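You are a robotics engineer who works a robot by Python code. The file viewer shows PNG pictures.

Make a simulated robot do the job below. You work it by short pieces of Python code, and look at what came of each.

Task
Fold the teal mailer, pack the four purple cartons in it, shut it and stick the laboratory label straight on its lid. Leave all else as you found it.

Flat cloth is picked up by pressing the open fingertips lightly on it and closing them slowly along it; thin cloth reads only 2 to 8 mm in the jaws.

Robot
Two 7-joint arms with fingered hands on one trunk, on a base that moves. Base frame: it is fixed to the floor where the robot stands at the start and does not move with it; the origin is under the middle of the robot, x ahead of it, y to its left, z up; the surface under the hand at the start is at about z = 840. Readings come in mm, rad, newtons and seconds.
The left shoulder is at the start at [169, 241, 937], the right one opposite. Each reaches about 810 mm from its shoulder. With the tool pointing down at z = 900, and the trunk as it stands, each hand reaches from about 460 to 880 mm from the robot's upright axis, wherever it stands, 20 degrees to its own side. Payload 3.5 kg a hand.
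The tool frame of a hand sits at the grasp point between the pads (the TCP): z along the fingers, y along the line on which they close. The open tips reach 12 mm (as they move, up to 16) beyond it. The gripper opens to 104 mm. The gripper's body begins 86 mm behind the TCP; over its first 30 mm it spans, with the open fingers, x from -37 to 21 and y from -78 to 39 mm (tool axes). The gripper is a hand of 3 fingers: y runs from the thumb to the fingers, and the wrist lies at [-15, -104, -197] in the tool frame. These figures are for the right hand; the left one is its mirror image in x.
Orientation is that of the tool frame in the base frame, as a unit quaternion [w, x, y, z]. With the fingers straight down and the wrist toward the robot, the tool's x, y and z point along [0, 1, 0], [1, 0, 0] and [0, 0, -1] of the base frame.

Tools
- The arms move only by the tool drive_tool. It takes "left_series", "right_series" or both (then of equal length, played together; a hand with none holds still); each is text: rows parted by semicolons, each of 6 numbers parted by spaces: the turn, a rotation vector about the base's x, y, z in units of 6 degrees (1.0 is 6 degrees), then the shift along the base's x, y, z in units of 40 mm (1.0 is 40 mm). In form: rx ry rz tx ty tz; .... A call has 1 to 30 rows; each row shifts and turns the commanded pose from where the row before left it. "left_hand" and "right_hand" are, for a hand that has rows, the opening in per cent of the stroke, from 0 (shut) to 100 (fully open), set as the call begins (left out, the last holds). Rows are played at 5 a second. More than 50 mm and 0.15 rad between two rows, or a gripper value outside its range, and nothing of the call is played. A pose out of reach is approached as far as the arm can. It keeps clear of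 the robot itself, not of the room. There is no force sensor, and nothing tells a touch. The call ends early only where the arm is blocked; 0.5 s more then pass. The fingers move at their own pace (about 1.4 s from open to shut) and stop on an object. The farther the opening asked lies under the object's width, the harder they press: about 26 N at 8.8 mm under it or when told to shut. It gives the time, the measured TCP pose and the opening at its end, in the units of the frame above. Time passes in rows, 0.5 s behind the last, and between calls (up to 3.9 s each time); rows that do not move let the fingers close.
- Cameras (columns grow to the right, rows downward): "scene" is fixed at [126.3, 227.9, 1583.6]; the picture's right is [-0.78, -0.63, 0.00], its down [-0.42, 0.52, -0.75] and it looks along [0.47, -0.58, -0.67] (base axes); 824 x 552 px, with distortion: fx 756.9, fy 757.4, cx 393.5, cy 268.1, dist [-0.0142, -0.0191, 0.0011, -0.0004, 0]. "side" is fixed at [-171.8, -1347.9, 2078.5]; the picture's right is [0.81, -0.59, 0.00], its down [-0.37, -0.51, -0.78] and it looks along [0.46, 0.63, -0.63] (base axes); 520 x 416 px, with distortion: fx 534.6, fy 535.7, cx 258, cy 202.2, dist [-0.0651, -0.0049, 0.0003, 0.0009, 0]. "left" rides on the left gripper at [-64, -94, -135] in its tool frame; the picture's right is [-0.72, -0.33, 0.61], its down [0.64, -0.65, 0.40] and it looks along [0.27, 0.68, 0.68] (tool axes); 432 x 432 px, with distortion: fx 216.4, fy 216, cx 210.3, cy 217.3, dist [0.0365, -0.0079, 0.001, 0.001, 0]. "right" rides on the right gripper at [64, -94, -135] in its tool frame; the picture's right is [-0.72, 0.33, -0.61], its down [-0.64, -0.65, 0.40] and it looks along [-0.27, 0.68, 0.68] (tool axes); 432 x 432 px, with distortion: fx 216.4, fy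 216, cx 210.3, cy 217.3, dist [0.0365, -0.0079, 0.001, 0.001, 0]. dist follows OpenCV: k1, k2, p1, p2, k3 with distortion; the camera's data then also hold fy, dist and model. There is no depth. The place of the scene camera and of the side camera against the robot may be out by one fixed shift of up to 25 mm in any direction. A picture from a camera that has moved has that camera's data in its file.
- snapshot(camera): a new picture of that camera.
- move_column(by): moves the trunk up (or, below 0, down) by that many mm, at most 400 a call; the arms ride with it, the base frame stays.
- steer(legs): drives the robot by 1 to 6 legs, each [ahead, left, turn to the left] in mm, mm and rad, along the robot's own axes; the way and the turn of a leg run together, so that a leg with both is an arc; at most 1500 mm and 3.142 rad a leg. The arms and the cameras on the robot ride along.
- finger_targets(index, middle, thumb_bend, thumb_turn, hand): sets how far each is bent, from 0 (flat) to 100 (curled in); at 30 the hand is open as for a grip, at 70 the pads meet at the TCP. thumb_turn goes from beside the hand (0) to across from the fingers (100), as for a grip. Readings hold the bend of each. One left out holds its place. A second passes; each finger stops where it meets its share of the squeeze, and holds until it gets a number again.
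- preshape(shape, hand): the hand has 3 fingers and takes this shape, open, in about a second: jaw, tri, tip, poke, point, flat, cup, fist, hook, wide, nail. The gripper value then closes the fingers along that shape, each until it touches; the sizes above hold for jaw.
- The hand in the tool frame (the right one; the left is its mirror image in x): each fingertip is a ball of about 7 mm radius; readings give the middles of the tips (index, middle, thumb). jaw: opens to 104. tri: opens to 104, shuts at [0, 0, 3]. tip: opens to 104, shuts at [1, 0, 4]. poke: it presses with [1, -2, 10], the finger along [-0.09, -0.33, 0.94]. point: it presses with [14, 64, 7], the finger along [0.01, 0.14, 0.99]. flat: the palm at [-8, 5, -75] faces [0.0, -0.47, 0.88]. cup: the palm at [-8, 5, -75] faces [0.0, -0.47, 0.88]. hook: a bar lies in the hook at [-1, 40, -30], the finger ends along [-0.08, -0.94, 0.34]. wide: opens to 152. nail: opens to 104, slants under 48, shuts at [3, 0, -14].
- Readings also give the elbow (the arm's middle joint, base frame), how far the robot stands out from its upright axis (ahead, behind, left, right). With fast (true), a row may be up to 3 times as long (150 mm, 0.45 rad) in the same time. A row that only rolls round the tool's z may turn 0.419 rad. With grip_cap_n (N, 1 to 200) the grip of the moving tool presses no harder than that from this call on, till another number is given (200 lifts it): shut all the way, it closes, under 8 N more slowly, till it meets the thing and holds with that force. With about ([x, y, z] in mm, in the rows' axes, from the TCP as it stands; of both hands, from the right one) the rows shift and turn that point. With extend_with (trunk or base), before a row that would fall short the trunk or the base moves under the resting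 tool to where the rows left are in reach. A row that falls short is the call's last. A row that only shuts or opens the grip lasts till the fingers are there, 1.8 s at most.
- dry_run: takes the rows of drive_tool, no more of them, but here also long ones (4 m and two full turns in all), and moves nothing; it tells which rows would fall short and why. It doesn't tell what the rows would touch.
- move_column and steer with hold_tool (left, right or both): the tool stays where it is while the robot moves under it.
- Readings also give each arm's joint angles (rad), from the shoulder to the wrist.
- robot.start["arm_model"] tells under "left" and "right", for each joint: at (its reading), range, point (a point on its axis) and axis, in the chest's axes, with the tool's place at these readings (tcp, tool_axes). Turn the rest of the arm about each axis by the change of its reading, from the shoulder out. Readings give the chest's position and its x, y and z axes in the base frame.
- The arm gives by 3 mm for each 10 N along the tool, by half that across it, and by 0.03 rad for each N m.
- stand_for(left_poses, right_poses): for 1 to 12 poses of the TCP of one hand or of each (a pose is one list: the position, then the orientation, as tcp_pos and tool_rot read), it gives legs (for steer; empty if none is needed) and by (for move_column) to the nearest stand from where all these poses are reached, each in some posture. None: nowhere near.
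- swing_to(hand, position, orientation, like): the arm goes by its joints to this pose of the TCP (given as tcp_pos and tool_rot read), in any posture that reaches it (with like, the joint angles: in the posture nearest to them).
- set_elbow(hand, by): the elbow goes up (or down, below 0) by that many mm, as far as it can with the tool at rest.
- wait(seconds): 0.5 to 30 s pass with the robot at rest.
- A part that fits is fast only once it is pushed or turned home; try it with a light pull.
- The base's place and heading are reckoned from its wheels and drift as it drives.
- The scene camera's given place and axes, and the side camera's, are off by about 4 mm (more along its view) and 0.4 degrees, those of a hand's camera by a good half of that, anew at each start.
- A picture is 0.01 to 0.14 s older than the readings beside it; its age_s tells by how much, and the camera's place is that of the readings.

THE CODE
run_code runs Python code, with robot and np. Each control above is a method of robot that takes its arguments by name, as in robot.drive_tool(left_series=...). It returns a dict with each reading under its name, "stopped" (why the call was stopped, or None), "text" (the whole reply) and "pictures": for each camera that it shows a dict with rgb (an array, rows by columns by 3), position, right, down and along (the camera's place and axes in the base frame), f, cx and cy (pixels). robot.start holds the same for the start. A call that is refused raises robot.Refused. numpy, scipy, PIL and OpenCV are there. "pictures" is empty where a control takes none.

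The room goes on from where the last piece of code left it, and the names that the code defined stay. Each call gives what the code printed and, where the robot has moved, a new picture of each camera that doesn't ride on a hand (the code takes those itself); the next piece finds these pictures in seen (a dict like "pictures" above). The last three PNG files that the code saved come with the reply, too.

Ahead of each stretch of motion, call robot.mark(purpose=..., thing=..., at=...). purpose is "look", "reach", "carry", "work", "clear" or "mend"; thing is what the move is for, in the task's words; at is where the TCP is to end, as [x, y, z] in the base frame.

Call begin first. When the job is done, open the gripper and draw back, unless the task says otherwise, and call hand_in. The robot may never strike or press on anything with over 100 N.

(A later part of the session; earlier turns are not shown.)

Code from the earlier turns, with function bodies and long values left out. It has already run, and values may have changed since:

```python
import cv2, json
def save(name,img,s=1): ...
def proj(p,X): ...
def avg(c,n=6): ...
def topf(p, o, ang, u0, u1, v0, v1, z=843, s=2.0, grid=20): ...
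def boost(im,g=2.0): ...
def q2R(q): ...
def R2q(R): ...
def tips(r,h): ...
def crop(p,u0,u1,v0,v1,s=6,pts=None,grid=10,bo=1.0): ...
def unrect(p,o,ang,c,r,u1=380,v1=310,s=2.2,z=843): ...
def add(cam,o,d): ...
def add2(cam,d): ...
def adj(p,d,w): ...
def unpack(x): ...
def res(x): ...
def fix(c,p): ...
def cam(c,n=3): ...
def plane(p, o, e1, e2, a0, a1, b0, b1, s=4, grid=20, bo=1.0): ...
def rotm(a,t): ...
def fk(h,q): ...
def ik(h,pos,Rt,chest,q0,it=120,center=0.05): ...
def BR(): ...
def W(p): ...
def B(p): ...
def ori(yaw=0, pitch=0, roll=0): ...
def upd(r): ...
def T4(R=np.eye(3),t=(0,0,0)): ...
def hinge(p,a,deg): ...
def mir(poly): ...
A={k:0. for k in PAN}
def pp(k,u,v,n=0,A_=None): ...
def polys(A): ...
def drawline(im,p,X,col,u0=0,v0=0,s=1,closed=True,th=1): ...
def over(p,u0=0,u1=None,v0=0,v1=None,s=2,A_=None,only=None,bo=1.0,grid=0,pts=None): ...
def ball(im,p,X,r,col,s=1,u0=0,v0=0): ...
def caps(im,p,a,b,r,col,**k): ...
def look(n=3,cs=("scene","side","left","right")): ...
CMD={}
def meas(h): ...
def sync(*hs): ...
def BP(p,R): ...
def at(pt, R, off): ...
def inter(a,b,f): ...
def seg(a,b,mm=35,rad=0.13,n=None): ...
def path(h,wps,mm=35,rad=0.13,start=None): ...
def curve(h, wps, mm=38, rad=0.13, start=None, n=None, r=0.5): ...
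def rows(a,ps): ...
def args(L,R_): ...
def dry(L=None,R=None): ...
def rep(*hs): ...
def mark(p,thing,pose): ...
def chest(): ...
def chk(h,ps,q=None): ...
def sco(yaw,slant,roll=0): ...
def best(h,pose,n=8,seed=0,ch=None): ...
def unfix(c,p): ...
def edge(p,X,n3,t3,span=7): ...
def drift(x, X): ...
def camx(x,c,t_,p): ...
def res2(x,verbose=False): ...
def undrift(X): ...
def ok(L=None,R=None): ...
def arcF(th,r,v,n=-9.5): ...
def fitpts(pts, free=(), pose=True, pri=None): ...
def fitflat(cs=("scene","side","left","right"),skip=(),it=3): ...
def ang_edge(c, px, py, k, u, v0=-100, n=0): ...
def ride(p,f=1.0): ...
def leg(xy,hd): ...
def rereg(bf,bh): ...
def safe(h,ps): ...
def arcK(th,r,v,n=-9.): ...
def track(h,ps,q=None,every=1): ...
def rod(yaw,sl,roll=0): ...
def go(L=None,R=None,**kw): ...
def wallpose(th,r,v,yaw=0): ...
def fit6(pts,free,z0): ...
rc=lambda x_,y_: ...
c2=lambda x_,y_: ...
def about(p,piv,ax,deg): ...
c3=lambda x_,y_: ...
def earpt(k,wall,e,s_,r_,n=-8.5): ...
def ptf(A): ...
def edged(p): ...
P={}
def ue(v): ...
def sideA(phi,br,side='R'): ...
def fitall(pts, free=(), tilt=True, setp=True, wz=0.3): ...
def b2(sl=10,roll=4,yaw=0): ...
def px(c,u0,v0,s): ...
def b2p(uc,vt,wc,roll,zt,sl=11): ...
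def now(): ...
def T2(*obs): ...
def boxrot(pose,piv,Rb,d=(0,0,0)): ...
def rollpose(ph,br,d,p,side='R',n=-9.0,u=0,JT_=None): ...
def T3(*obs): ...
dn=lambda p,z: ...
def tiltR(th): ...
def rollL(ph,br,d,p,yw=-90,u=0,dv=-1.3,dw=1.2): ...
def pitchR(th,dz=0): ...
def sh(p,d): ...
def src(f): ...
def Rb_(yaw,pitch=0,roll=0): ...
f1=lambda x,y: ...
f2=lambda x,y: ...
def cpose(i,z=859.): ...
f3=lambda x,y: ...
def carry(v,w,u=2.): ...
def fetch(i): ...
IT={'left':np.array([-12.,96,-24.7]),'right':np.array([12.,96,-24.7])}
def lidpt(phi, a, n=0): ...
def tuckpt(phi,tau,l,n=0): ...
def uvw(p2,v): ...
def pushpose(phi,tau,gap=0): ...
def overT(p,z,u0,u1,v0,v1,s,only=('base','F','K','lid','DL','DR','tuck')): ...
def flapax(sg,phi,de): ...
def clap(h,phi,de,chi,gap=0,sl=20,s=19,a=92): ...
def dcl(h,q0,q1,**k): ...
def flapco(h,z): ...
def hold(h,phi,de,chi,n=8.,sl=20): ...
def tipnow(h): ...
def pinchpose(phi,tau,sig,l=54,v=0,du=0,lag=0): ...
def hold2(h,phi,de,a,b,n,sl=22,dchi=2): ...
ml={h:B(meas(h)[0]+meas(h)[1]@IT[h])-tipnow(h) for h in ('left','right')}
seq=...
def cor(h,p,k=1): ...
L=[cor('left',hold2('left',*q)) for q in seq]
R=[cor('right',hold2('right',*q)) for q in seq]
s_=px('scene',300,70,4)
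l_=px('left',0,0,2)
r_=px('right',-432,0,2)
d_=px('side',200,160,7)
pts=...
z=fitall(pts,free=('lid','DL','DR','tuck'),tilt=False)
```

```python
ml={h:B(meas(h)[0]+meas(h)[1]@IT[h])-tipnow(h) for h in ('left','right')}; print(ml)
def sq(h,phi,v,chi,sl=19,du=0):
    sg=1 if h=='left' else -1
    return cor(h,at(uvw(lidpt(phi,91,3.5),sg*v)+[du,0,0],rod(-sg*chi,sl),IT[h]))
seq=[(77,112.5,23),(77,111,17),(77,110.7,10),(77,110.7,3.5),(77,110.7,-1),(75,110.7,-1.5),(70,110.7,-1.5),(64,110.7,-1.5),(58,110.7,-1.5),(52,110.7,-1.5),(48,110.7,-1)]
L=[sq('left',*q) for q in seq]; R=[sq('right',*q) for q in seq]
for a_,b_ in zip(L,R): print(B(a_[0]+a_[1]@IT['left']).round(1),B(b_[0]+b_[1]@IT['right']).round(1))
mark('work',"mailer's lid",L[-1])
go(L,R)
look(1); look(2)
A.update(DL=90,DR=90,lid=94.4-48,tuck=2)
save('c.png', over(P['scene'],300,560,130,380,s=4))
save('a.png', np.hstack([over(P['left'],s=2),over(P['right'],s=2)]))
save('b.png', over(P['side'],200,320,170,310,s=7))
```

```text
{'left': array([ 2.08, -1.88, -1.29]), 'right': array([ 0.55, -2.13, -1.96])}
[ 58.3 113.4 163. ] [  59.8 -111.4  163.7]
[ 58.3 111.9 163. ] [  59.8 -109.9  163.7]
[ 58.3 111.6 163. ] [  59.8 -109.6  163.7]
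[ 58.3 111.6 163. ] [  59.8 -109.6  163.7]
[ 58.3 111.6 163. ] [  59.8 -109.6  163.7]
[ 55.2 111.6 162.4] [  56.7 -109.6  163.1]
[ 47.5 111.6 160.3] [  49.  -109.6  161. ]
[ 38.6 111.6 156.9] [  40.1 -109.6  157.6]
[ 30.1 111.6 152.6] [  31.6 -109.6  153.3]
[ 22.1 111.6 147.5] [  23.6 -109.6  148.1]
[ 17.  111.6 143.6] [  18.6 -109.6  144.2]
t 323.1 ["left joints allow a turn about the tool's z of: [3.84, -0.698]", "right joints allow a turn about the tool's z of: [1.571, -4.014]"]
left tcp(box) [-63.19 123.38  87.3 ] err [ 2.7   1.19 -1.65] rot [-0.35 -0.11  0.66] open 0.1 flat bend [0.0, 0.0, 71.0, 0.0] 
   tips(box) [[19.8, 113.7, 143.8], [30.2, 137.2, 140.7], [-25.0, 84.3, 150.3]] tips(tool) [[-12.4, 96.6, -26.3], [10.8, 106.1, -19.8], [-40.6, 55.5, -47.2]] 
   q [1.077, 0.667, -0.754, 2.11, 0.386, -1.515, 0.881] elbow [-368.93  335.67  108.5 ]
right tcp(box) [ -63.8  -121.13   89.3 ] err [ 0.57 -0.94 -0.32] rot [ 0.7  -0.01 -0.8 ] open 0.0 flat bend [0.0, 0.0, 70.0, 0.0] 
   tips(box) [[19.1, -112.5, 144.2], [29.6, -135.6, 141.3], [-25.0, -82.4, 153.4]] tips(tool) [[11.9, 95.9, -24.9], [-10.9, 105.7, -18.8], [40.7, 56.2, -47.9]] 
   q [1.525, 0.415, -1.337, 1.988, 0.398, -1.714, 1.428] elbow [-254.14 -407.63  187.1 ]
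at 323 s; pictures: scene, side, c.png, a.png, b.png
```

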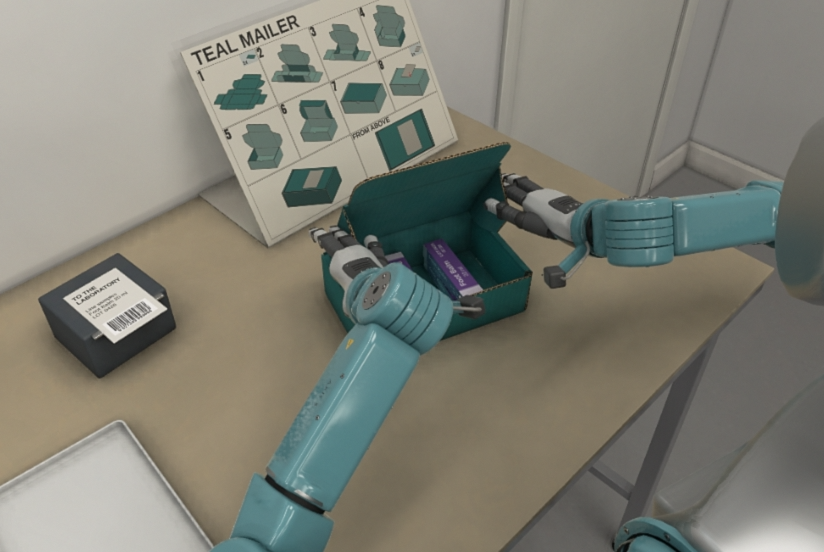

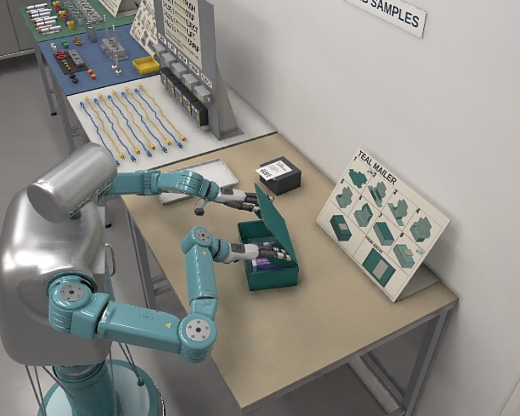

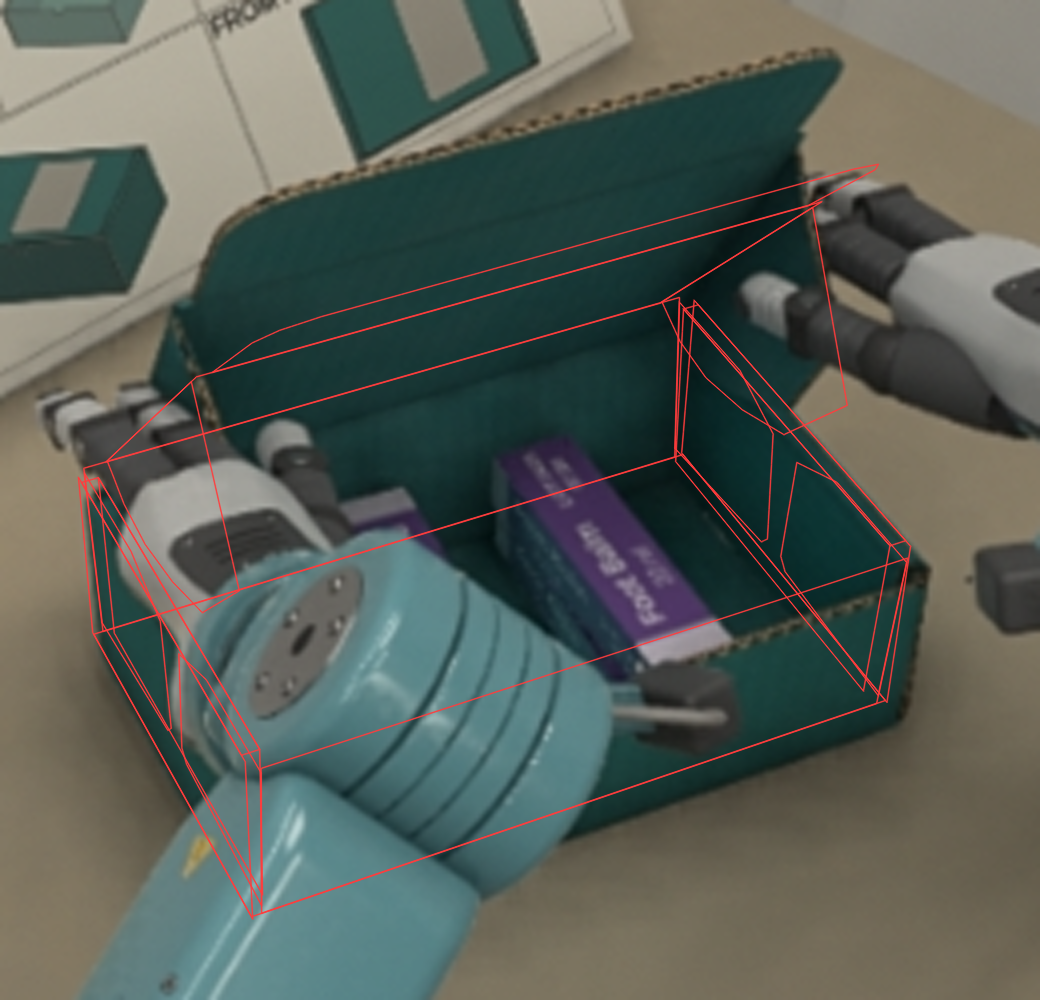

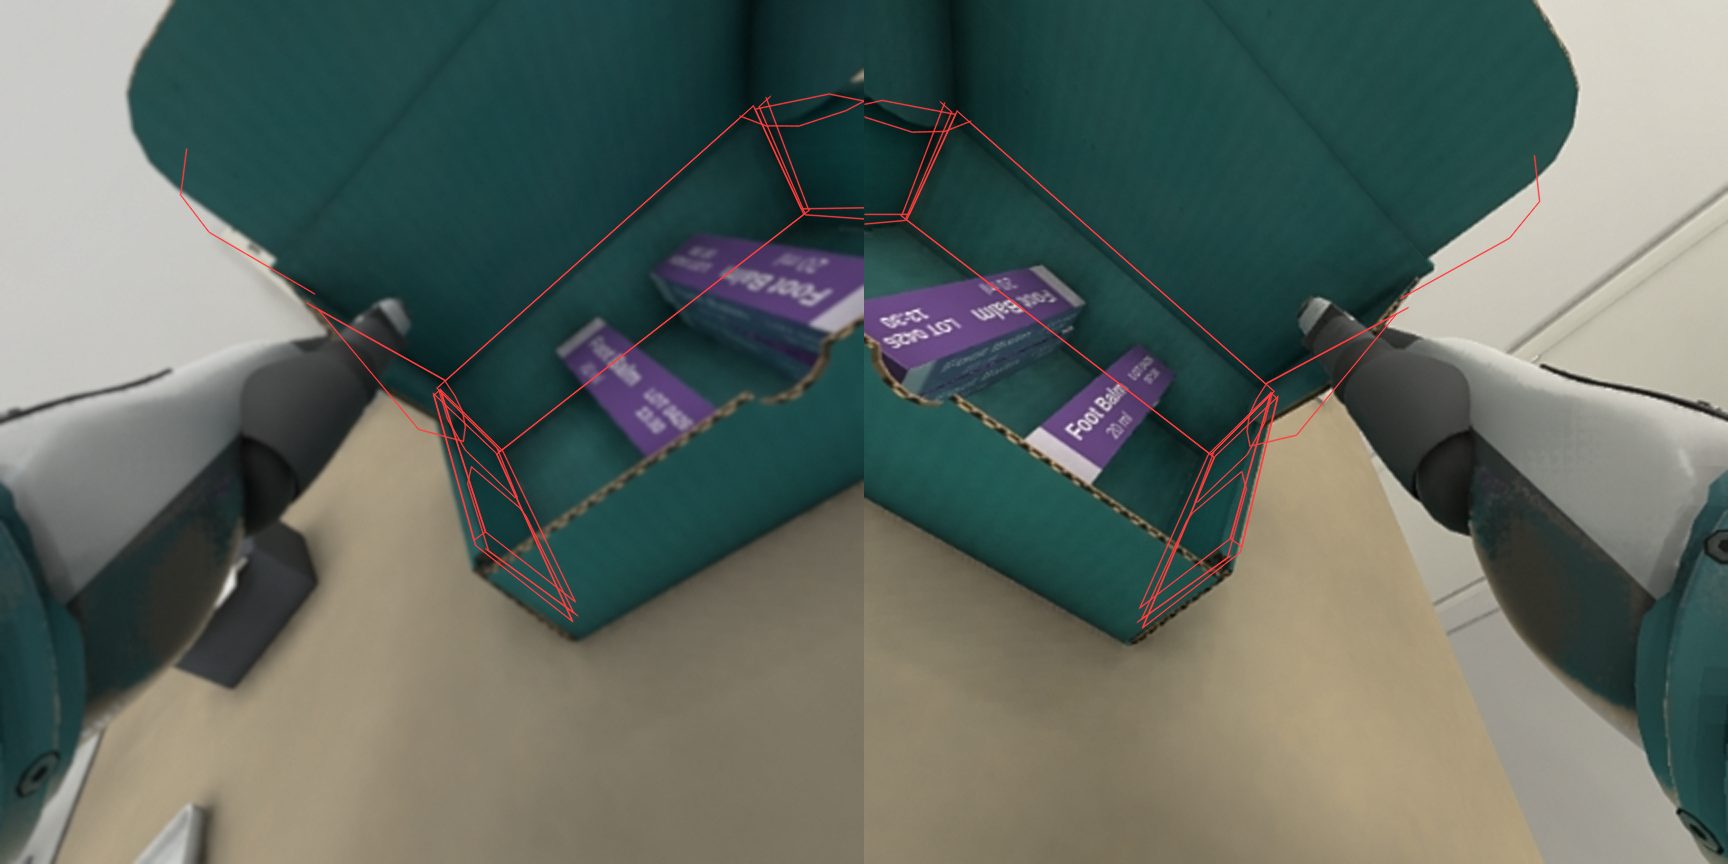

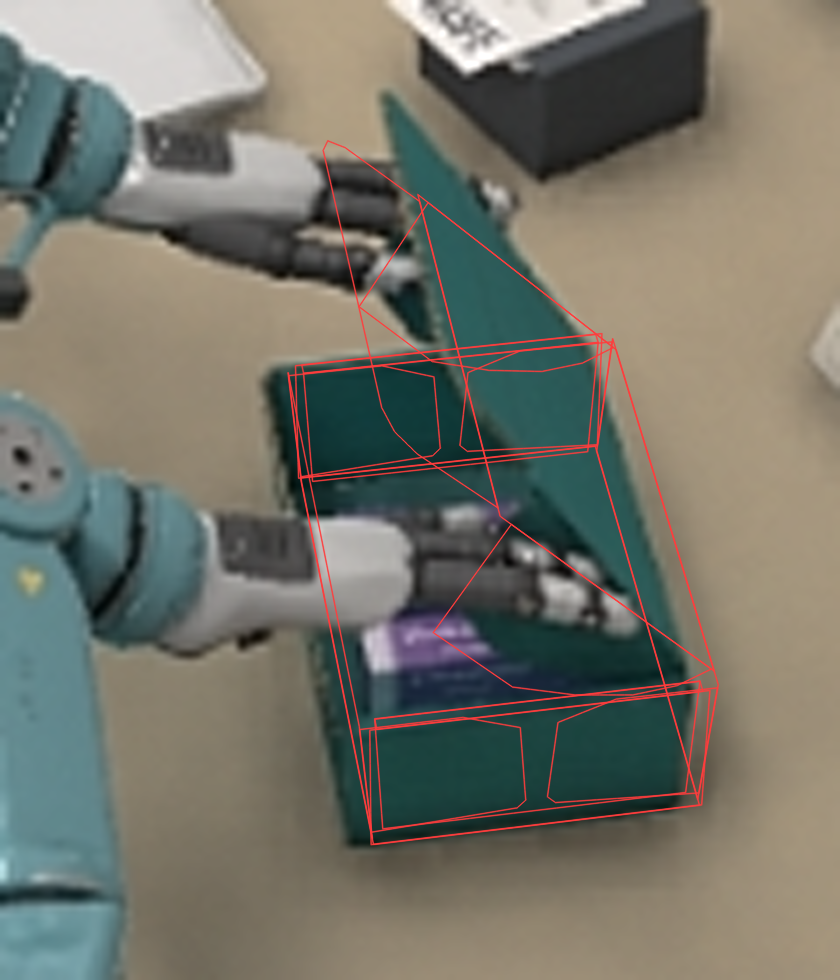

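```python
look(4)
s_=px('scene',300,130,4); l_=px('left',0,0,2); r_=px('right',-432,0,2); d_=px('side',200,170,7)
pts=[s_('base',-72,-117.5,0,903,718),s_('F',-143,-114,0,925,575),s_('lid',284,106,0,175,305),s_('lid',284,-106,0,803,132),s_('tuck',349,-85,0,815,52),
 l_('base',-72,117.5,0,577,639),l_('F',-143,114,0,483,574),l_('lid',284,106,0,273,266),r_('base',-72,-117.5,0,1128,644),r_('F',-143,-114,0,1228,573),r_('lid',284,-106,0,1435,266),d_('tuck',349,88,0,384,92),d_('base',-72,-117.5,0,348,846),d_('F',-143,114,0,264,376)]
z=fitall(pts,free=('lid','tuck'),tilt=True)
flapco('left',z); flapco('right',z)
save('a.png', np.hstack([crop(P['left'],340,432,10,110,s=9,grid=0,bo=2.5),crop(P['right'],0,92,10,110,s=9,grid=0,bo=2.5)]))
save('c.png', np.hstack([crop(P['left'],170,260,150,290,s=7,grid=0,bo=2.5),crop(P['right'],160,250,150,290,s=7,grid=0,bo=2.5)]))
save('b.png', np.hstack([crop(P['scene'],450,530,180,260,s=10,grid=0,bo=2.5),over(P['scene'],450,530,180,260,s=10,bo=2.5)]))
```

```text
d [-11.7   1.5   1.3] yaw/pitch/roll [0.1 0.6 0.1] {'lid': 35.1, 'tuck': 0.8}
res [('leF', [1.0, -2.4]), ('ribase', [2.3, 0.7]), ('riF', [-1.6, -0.2])]
{'O': array([ 552.25, -382.53,  840.  ]), 'ang': np.float64(-0.4726454999751808)}
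left index a,b,n [83.2  5.6  6.8]
left middle a,b,n [76.6 -3.4 29.9]
left thumb a,b,n [113.1  39.9 -23. ]
  dir [-0.76 -0.66  0.02]
right index a,b,n [85.5  5.1  7.8]
right middle a,b,n [78.9 -3.7 30.9]
right thumb a,b,n [115.4  39.2 -22.2]
  dir [-0.76 -0.65  0.03]
at 323 s; pictures: a.png, c.png, b.png
```

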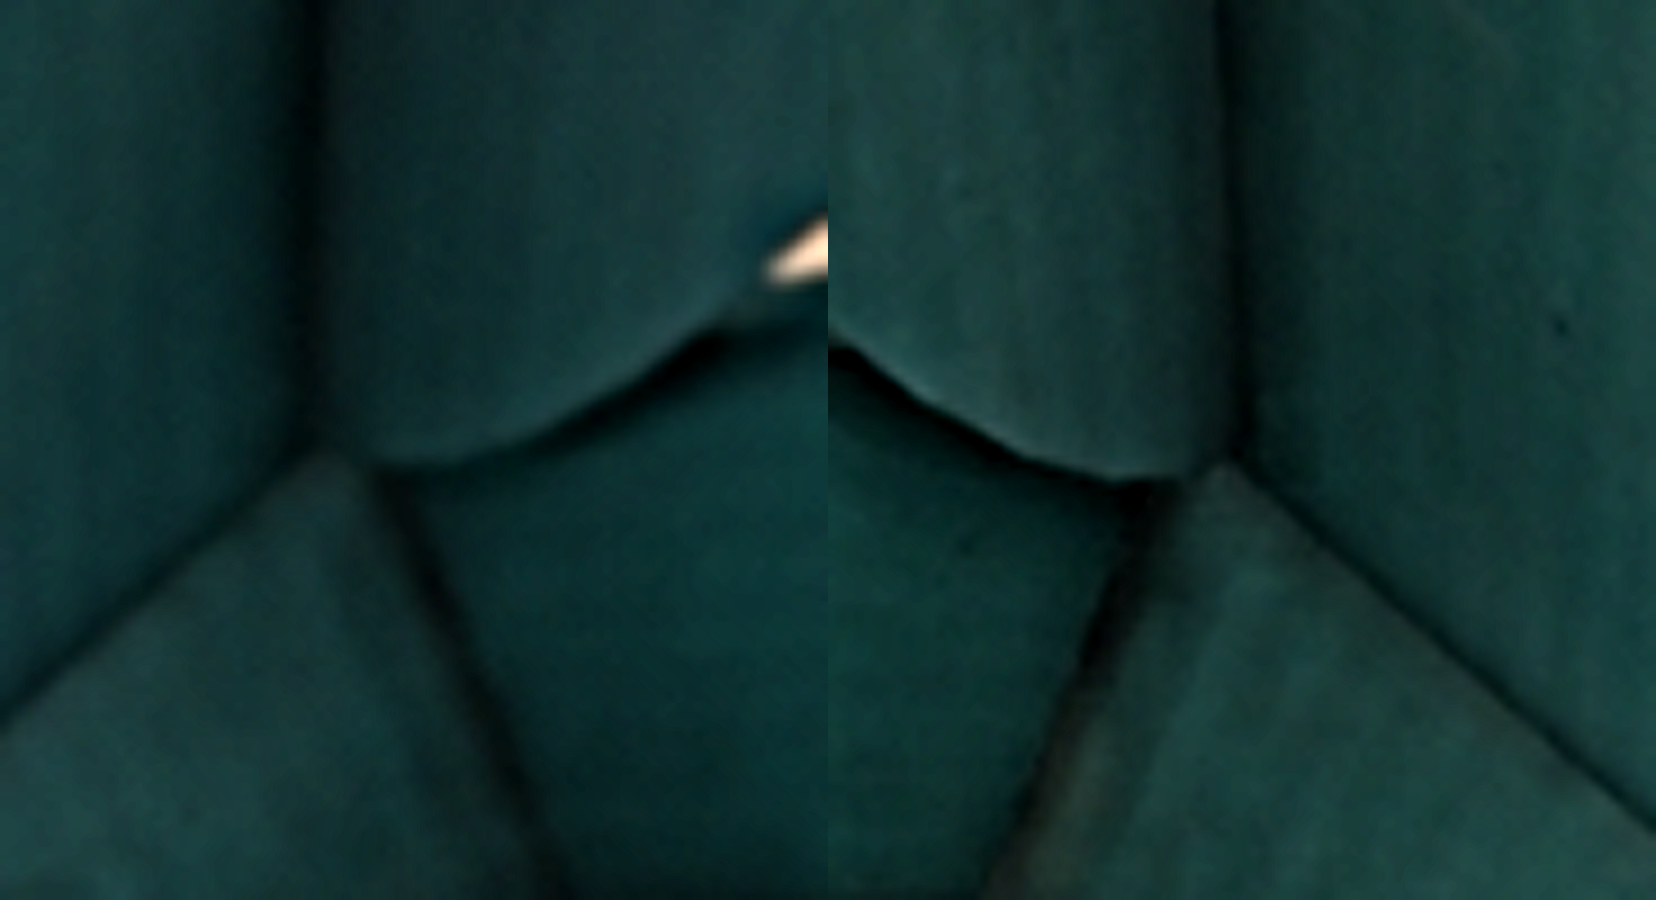

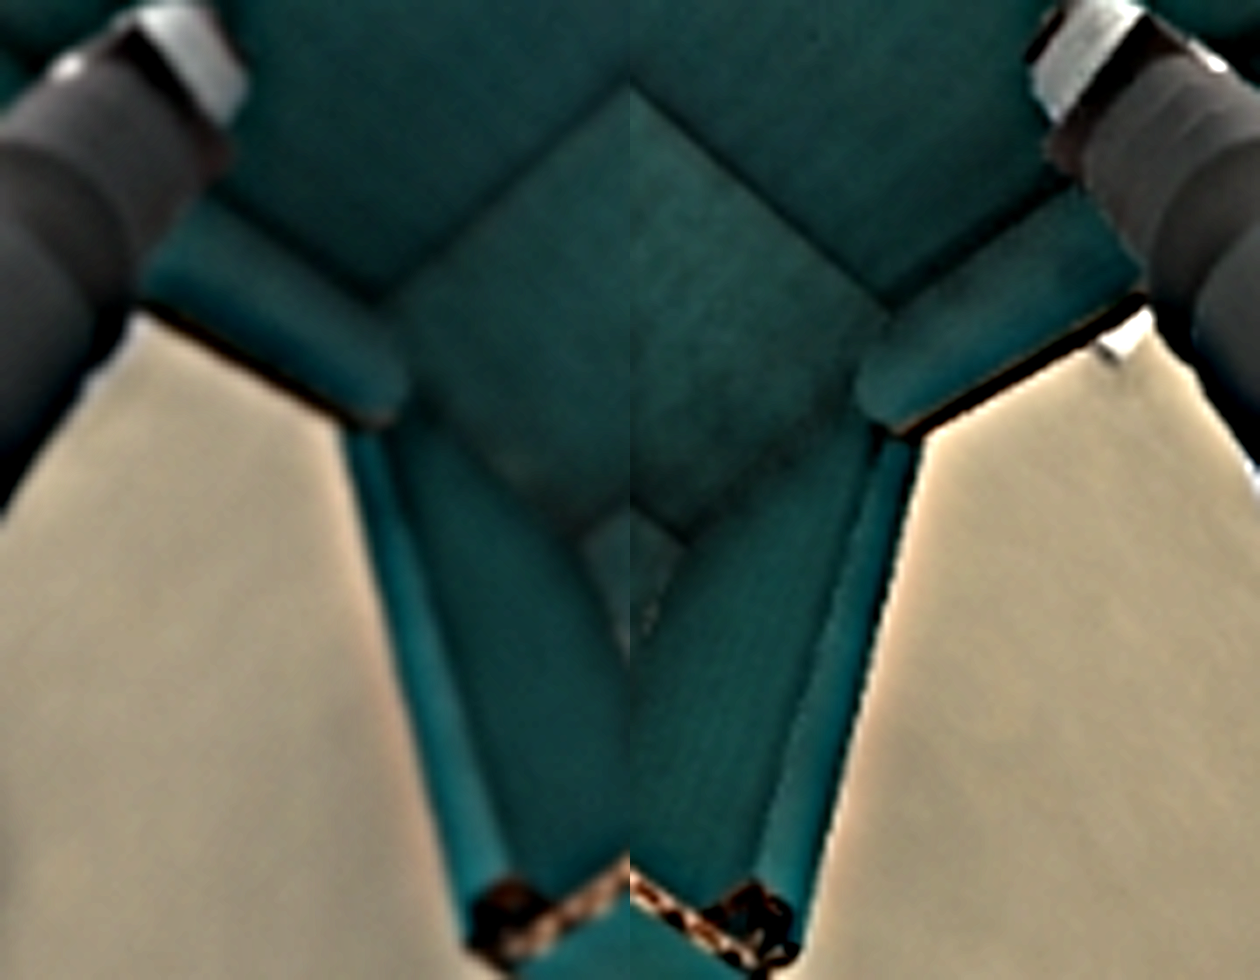

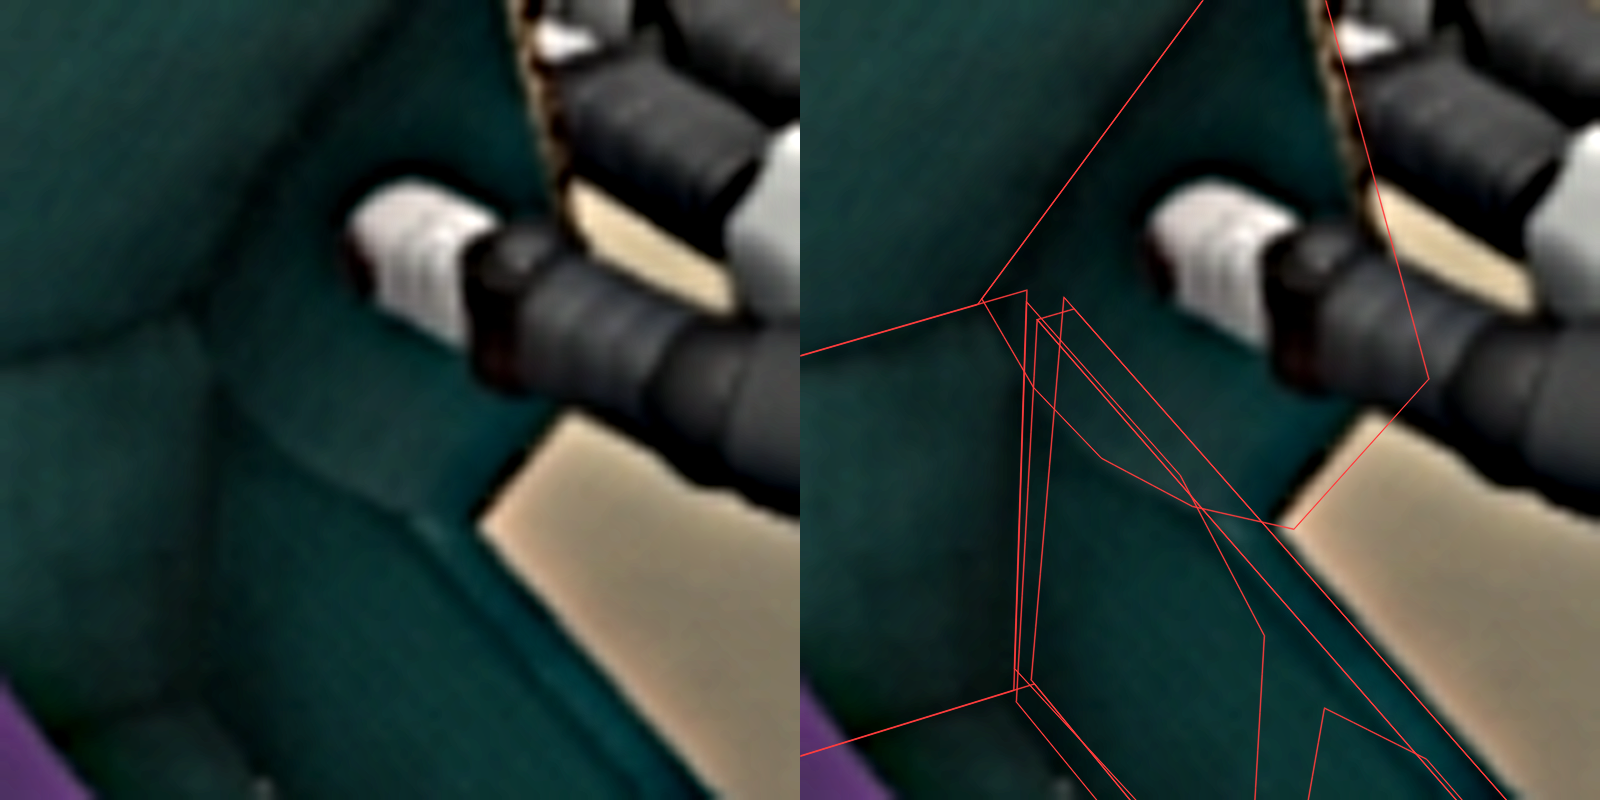

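```python
def edges(p,u0,u1,v0,v1,s,sg,des=(90,),bo=2.0):
    im=crop(p,u0,u1,v0,v1,s=s,grid=0,bo=bo)
    f=lambda X:np.int32((proj(p,np.array([W(x) for x in X]))-[u0,v0]+.5)*s)
    for v,c in ((110,(255,0,0)),(119,(255,160,0))):
        for q in f([(u,sg*v,75) for u in range(-70,71,10)]): cv2.circle(im,tuple(int(x) for x in q),2,c,-1)
    for de in des:
        o,ea,eb,no=flapax(sg,180-A['K']-A['lid'],de)
        for q in f([o+a*ea+b*eb+1.5*no for a,b in ((2,0),(6,16),(17,32),(27,40),(37,48),(50,55),(62,62),(80,62),(100,62),(113,62),(123,31),(134,0),(100,0),(60,0),(30,0))]): cv2.circle(im,tuple(int(x) for x in q),2,(255,255,0),-1)
    return im
look(6,('left','right','scene'))
save('a.png', edges(P['left'],140,270,130,300,7,1))
save('b.png', edges(P['right'],150,280,130,300,7,-1))
save('c.png', np.hstack([edges(P['left'],350,432,10,130,9,-1),edges(P['right'],0,82,10,130,9,1)]))
```

```text
at 323 s; pictures: a.png, b.png, c.png
```

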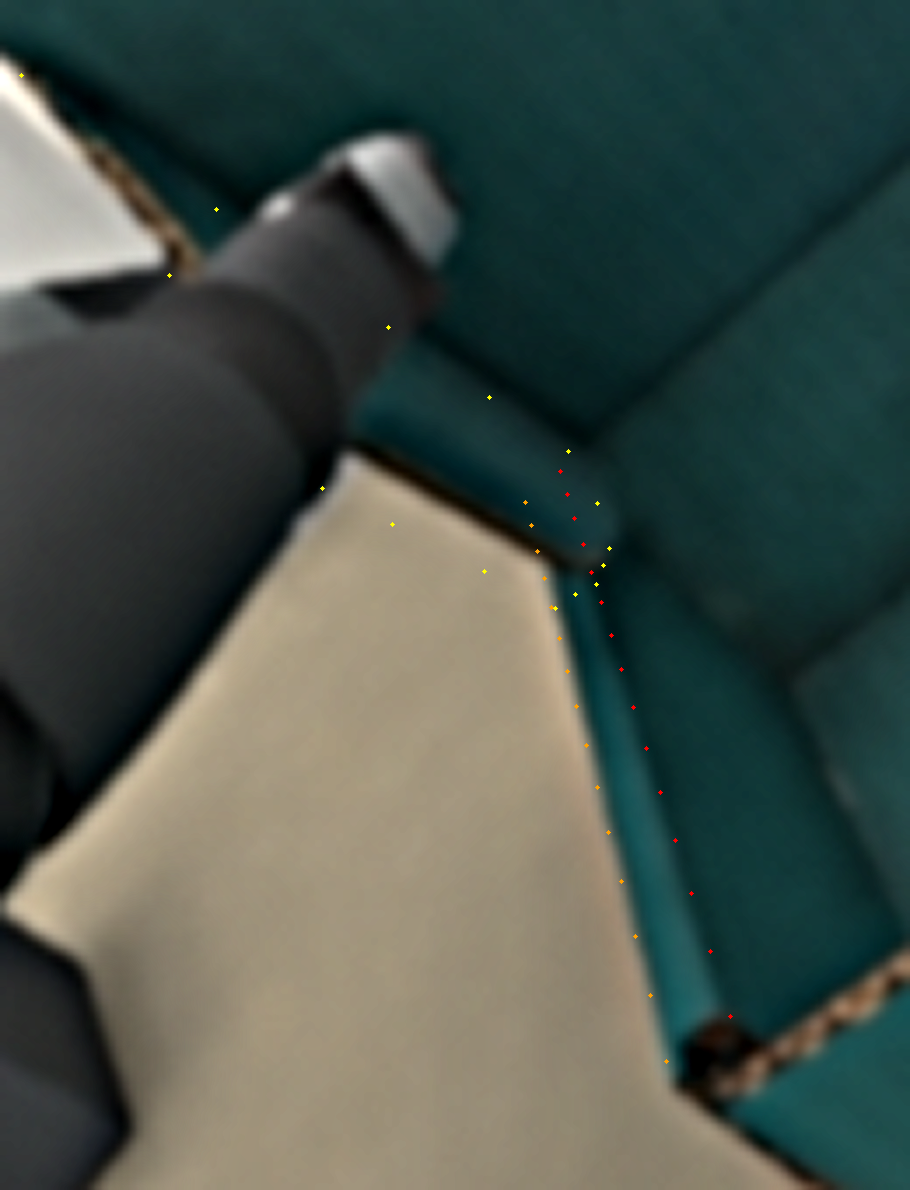

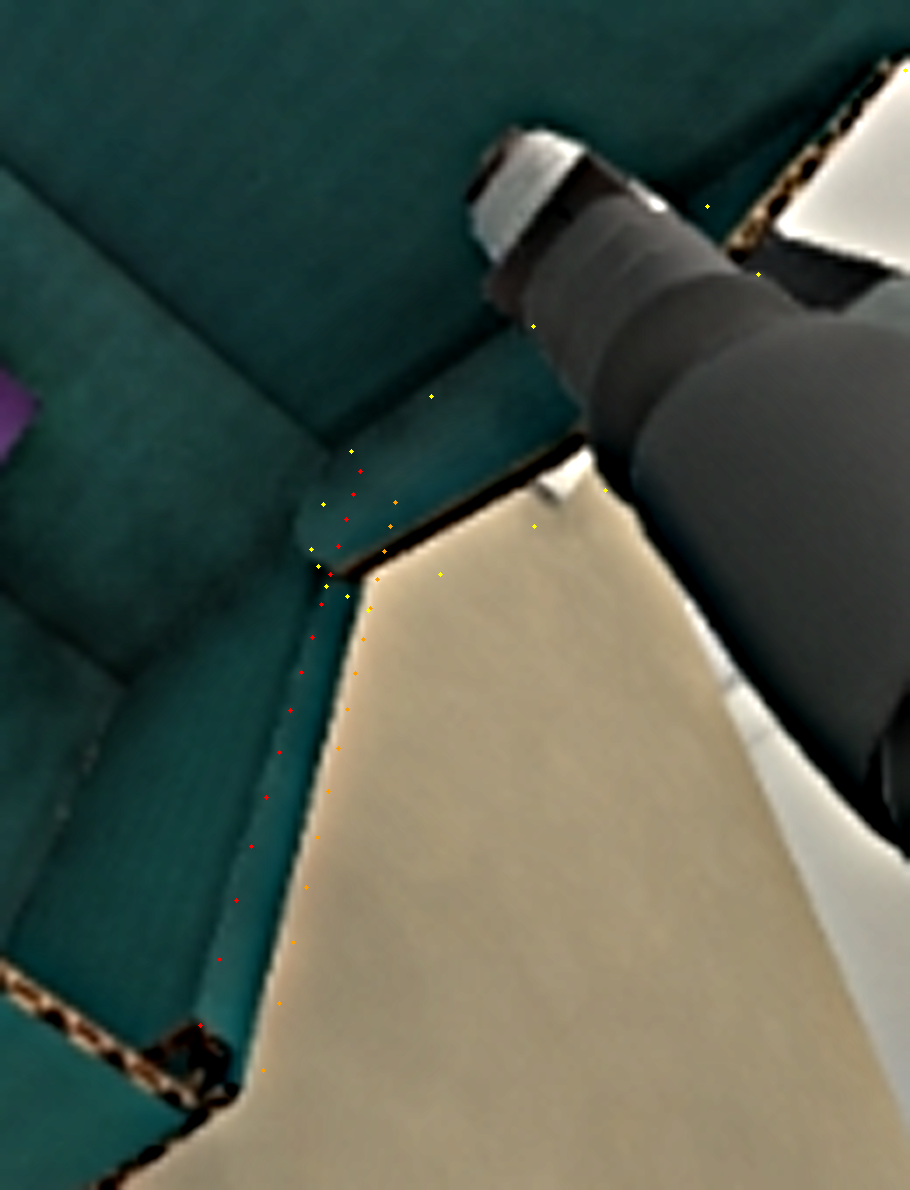

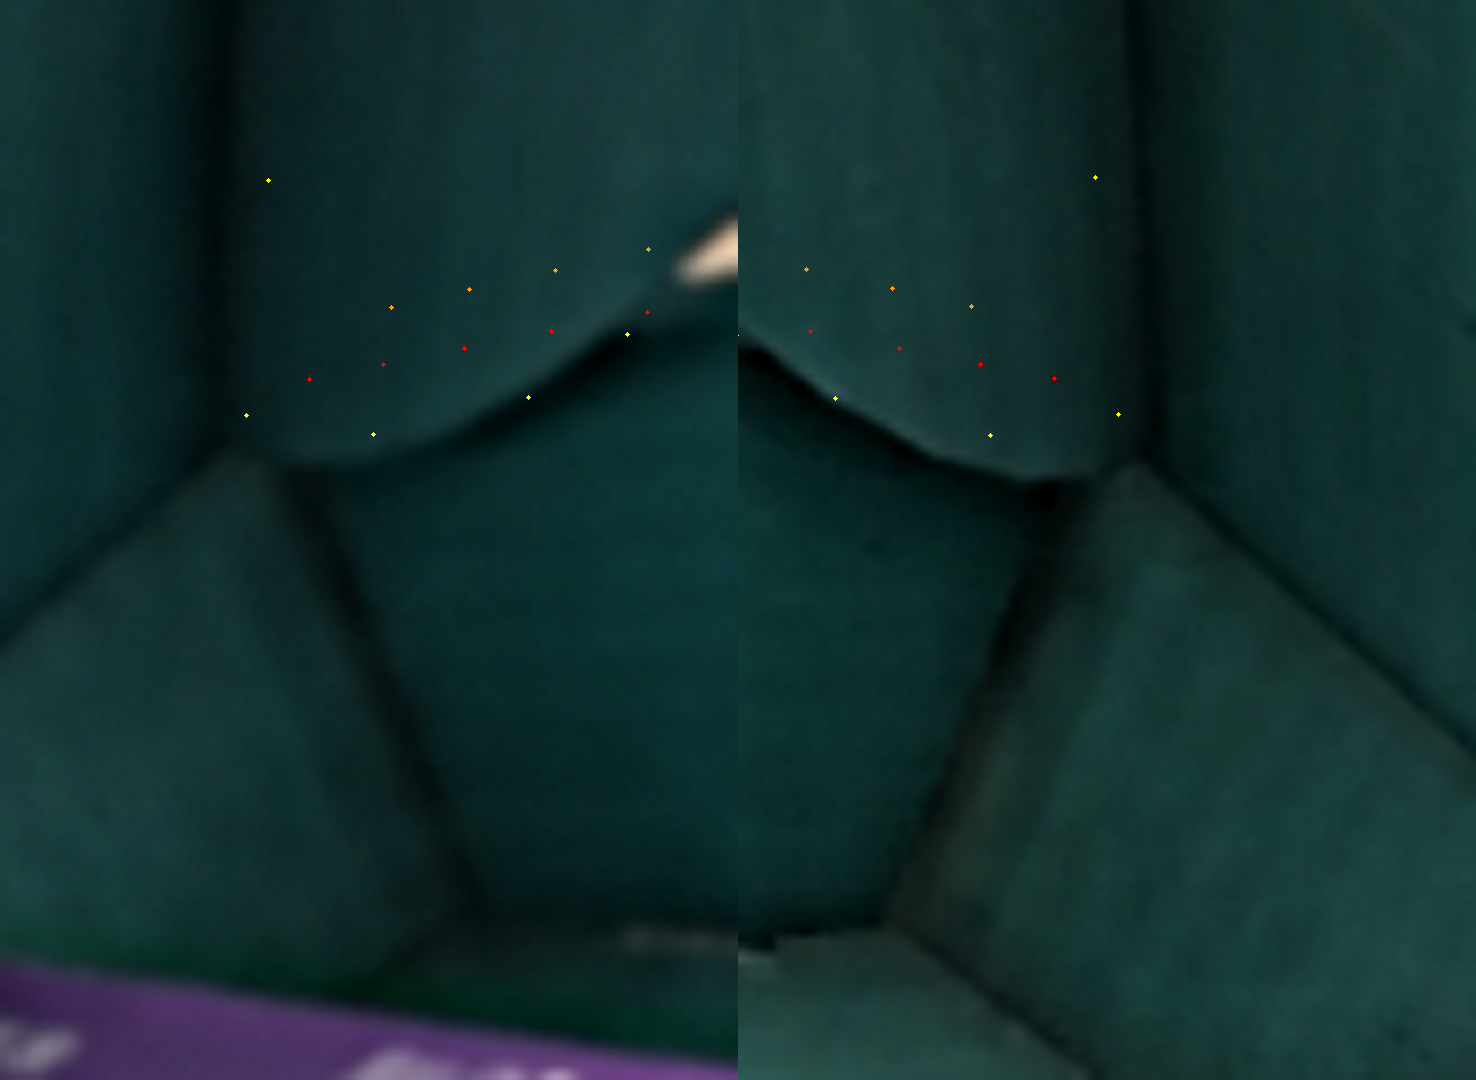

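```python
def pinarc(phi): return uvw(lidpt(phi,84.5,-5),0)
pl,pr=CMD['left'],CMD['right']
ph=(57,53,49,45,43)
L=[sh(pl,pinarc(f)-pinarc(59.3)) for f in ph]; R=[sh(pr,pinarc(f)-pinarc(59.3)) for f in ph]
go(L,R)
look(1); look(2)
A.update(DL=93,DR=93,lid=94.4-43,tuck=2)
save('c.png', over(P['scene'],300,560,130,380,s=4))
save('b.png', over(P['side'],200,320,170,310,s=7))
```

```text
t 324.6 ["left joints allow a turn about the tool's z of: [4.014, -0.698]", "right joints allow a turn about the tool's z of: [1.571, -4.189]"]
left tcp(box) [-71.41 121.1   70.2 ] err [ 0.44  0.38 -2.62] rot [-0.29  0.25  0.77] open 96.1 flat bend [0.0, 0.0, 71.0, 0.0] 
   tips(box) [[11.5, 112.2, 128.8], [22.3, 135.0, 123.0], [-32.8, 81.9, 132.9]] tips(tool) [[-11.7, 97.0, -28.9], [10.8, 106.1, -19.8], [-40.6, 55.5, -47.2]] 
   q [1.014, 0.696, -0.759, 2.182, 0.349, -1.517, 0.916] elbow [-373.64  343.61  100.7 ]
right tcp(box) [ -69.75 -122.23   73.9 ] err [ 0.85 -0.56  0.41] rot [ 0.8  -0.07 -0.79] open 96.1 flat bend [0.0, 0.0, 70.0, 0.0] 
   tips(box) [[12.4, -113.6, 129.8], [23.6, -136.9, 126.0], [-31.0, -83.7, 138.1]] tips(tool) [[12.1, 95.5, -26.0], [-10.9, 105.7, -18.8], [40.7, 56.2, -47.9]] 
   q [1.51, 0.424, -1.379, 2.046, 0.372, -1.742, 1.48] elbow [-240.6  -409.72  179.5 ]
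at 325 s; pictures: scene, side, c.png, b.png
```

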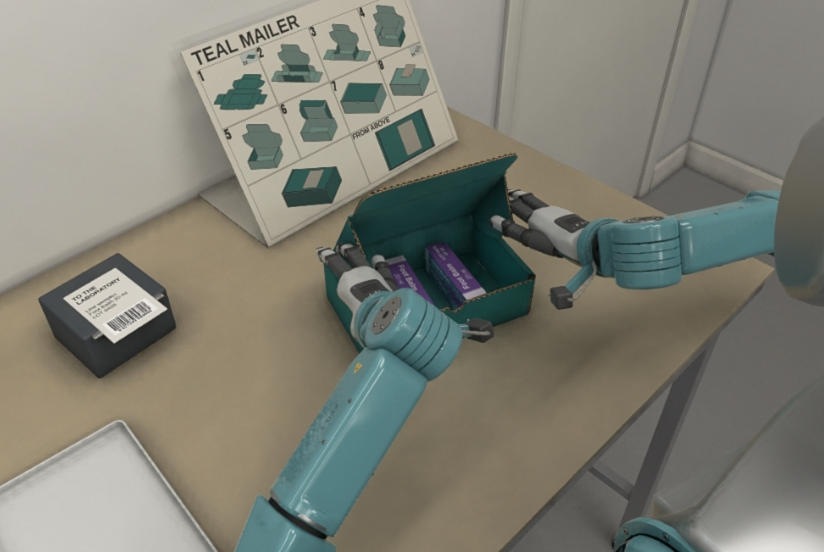

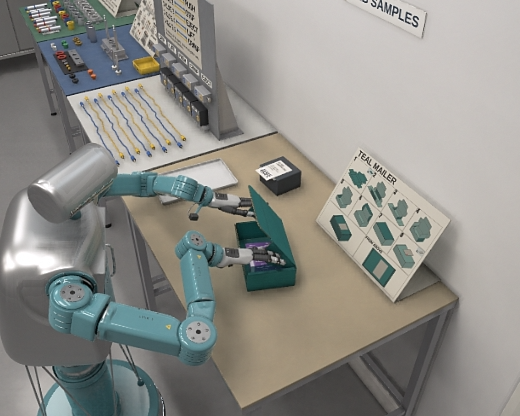

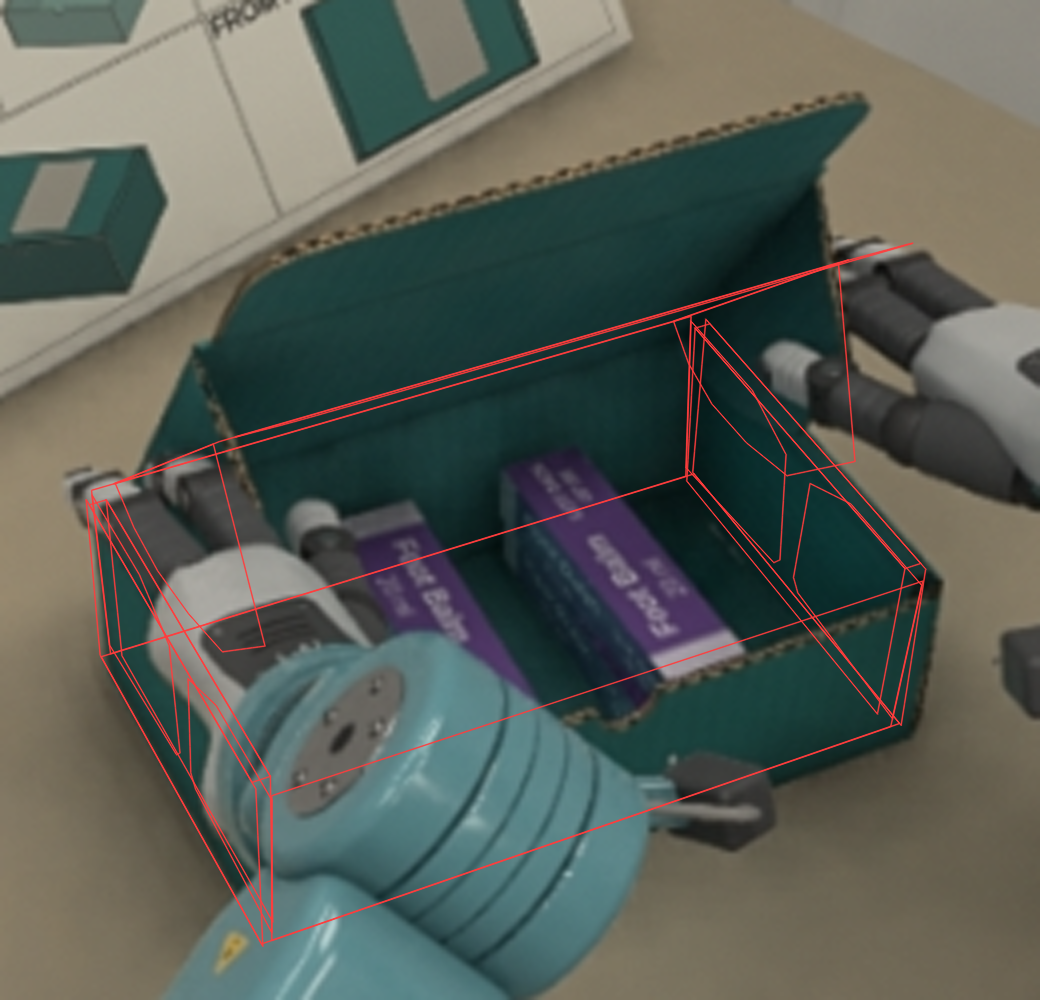

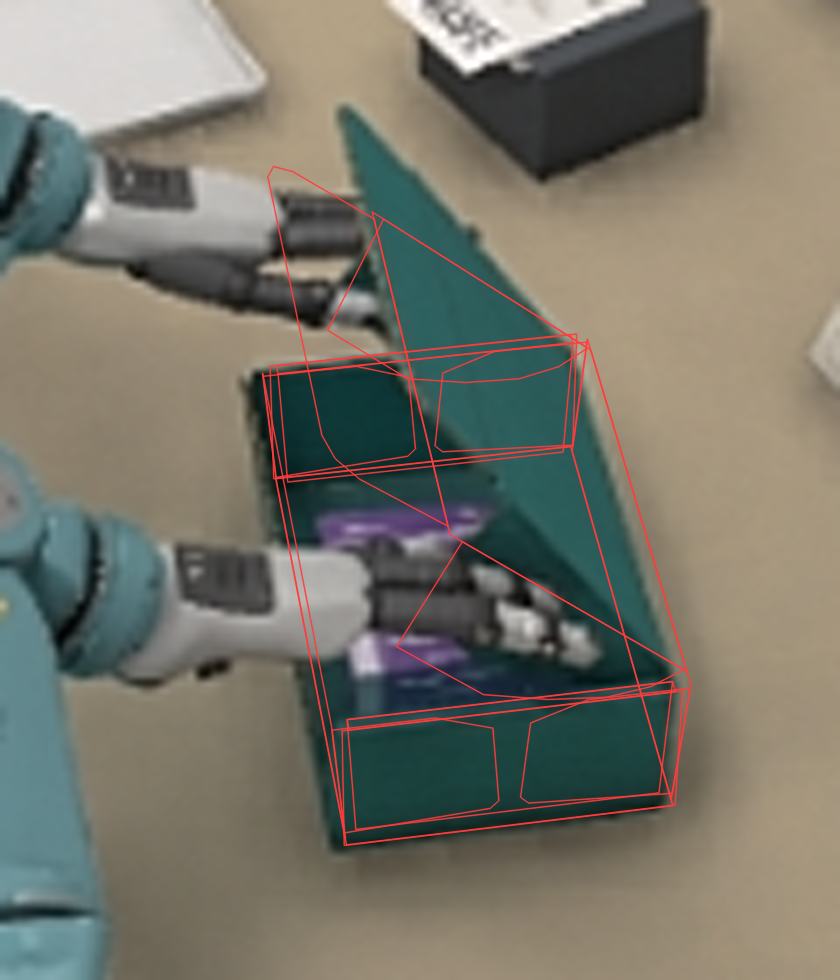

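```python
look(3)
s_=px('scene',300,130,4); d_=px('side',200,170,7)
pts=[s_('base',-72,-117.5,0,914,733),s_('F',-143,-114,0,938,590),s_('lid',284,106,0,198,347),s_('lid',284,-106,0,822,172),s_('tuck',349,-85,0,843,97),d_('tuck',349,88,0,342,106),d_('base',-72,-117.5,0,330,850),d_('F',-143,114,0,243,379),d_('K',143,-114,0,672,690)]
A.update(lid=39)
z=fitall(pts,free=('lid','tuck'),tilt=False)
flapco('left',z); flapco('right',z)
save('a.png', np.hstack([over(P['left'],s=2),over(P['right'],s=2)]))
save('c.png', np.hstack([edges(P['left'],320,432,0,130,7,-1),edges(P['right'],0,112,0,130,7,1)]))
save('b.png', over(P['side'],230,320,220,300,s=11,bo=2))
```

```text
d [-7.2 -1.  -0. ] yaw/pitch/roll [ 0.4  0.  -0. ] {'lid': 37.8, 'tuck': -0.4}
res []
{'O': array([ 545.39, -380.1 ,  840.  ]), 'ang': np.float64(-0.46520052115320953)}
left index a,b,n [75.2 18.8  7.7]
left middle a,b,n [68.1  9.  30.2]
left thumb a,b,n [107.2  52.8 -20.2]
  dir [-0.8  -0.61 -0.01]
right index a,b,n [78.9 16.7  7.8]
right middle a,b,n [71.9  7.3 30.5]
right thumb a,b,n [110.7  50.4 -20.8]
  dir [-0.79 -0.61  0.  ]
at 325 s; pictures: a.png, c.png, b.png
```

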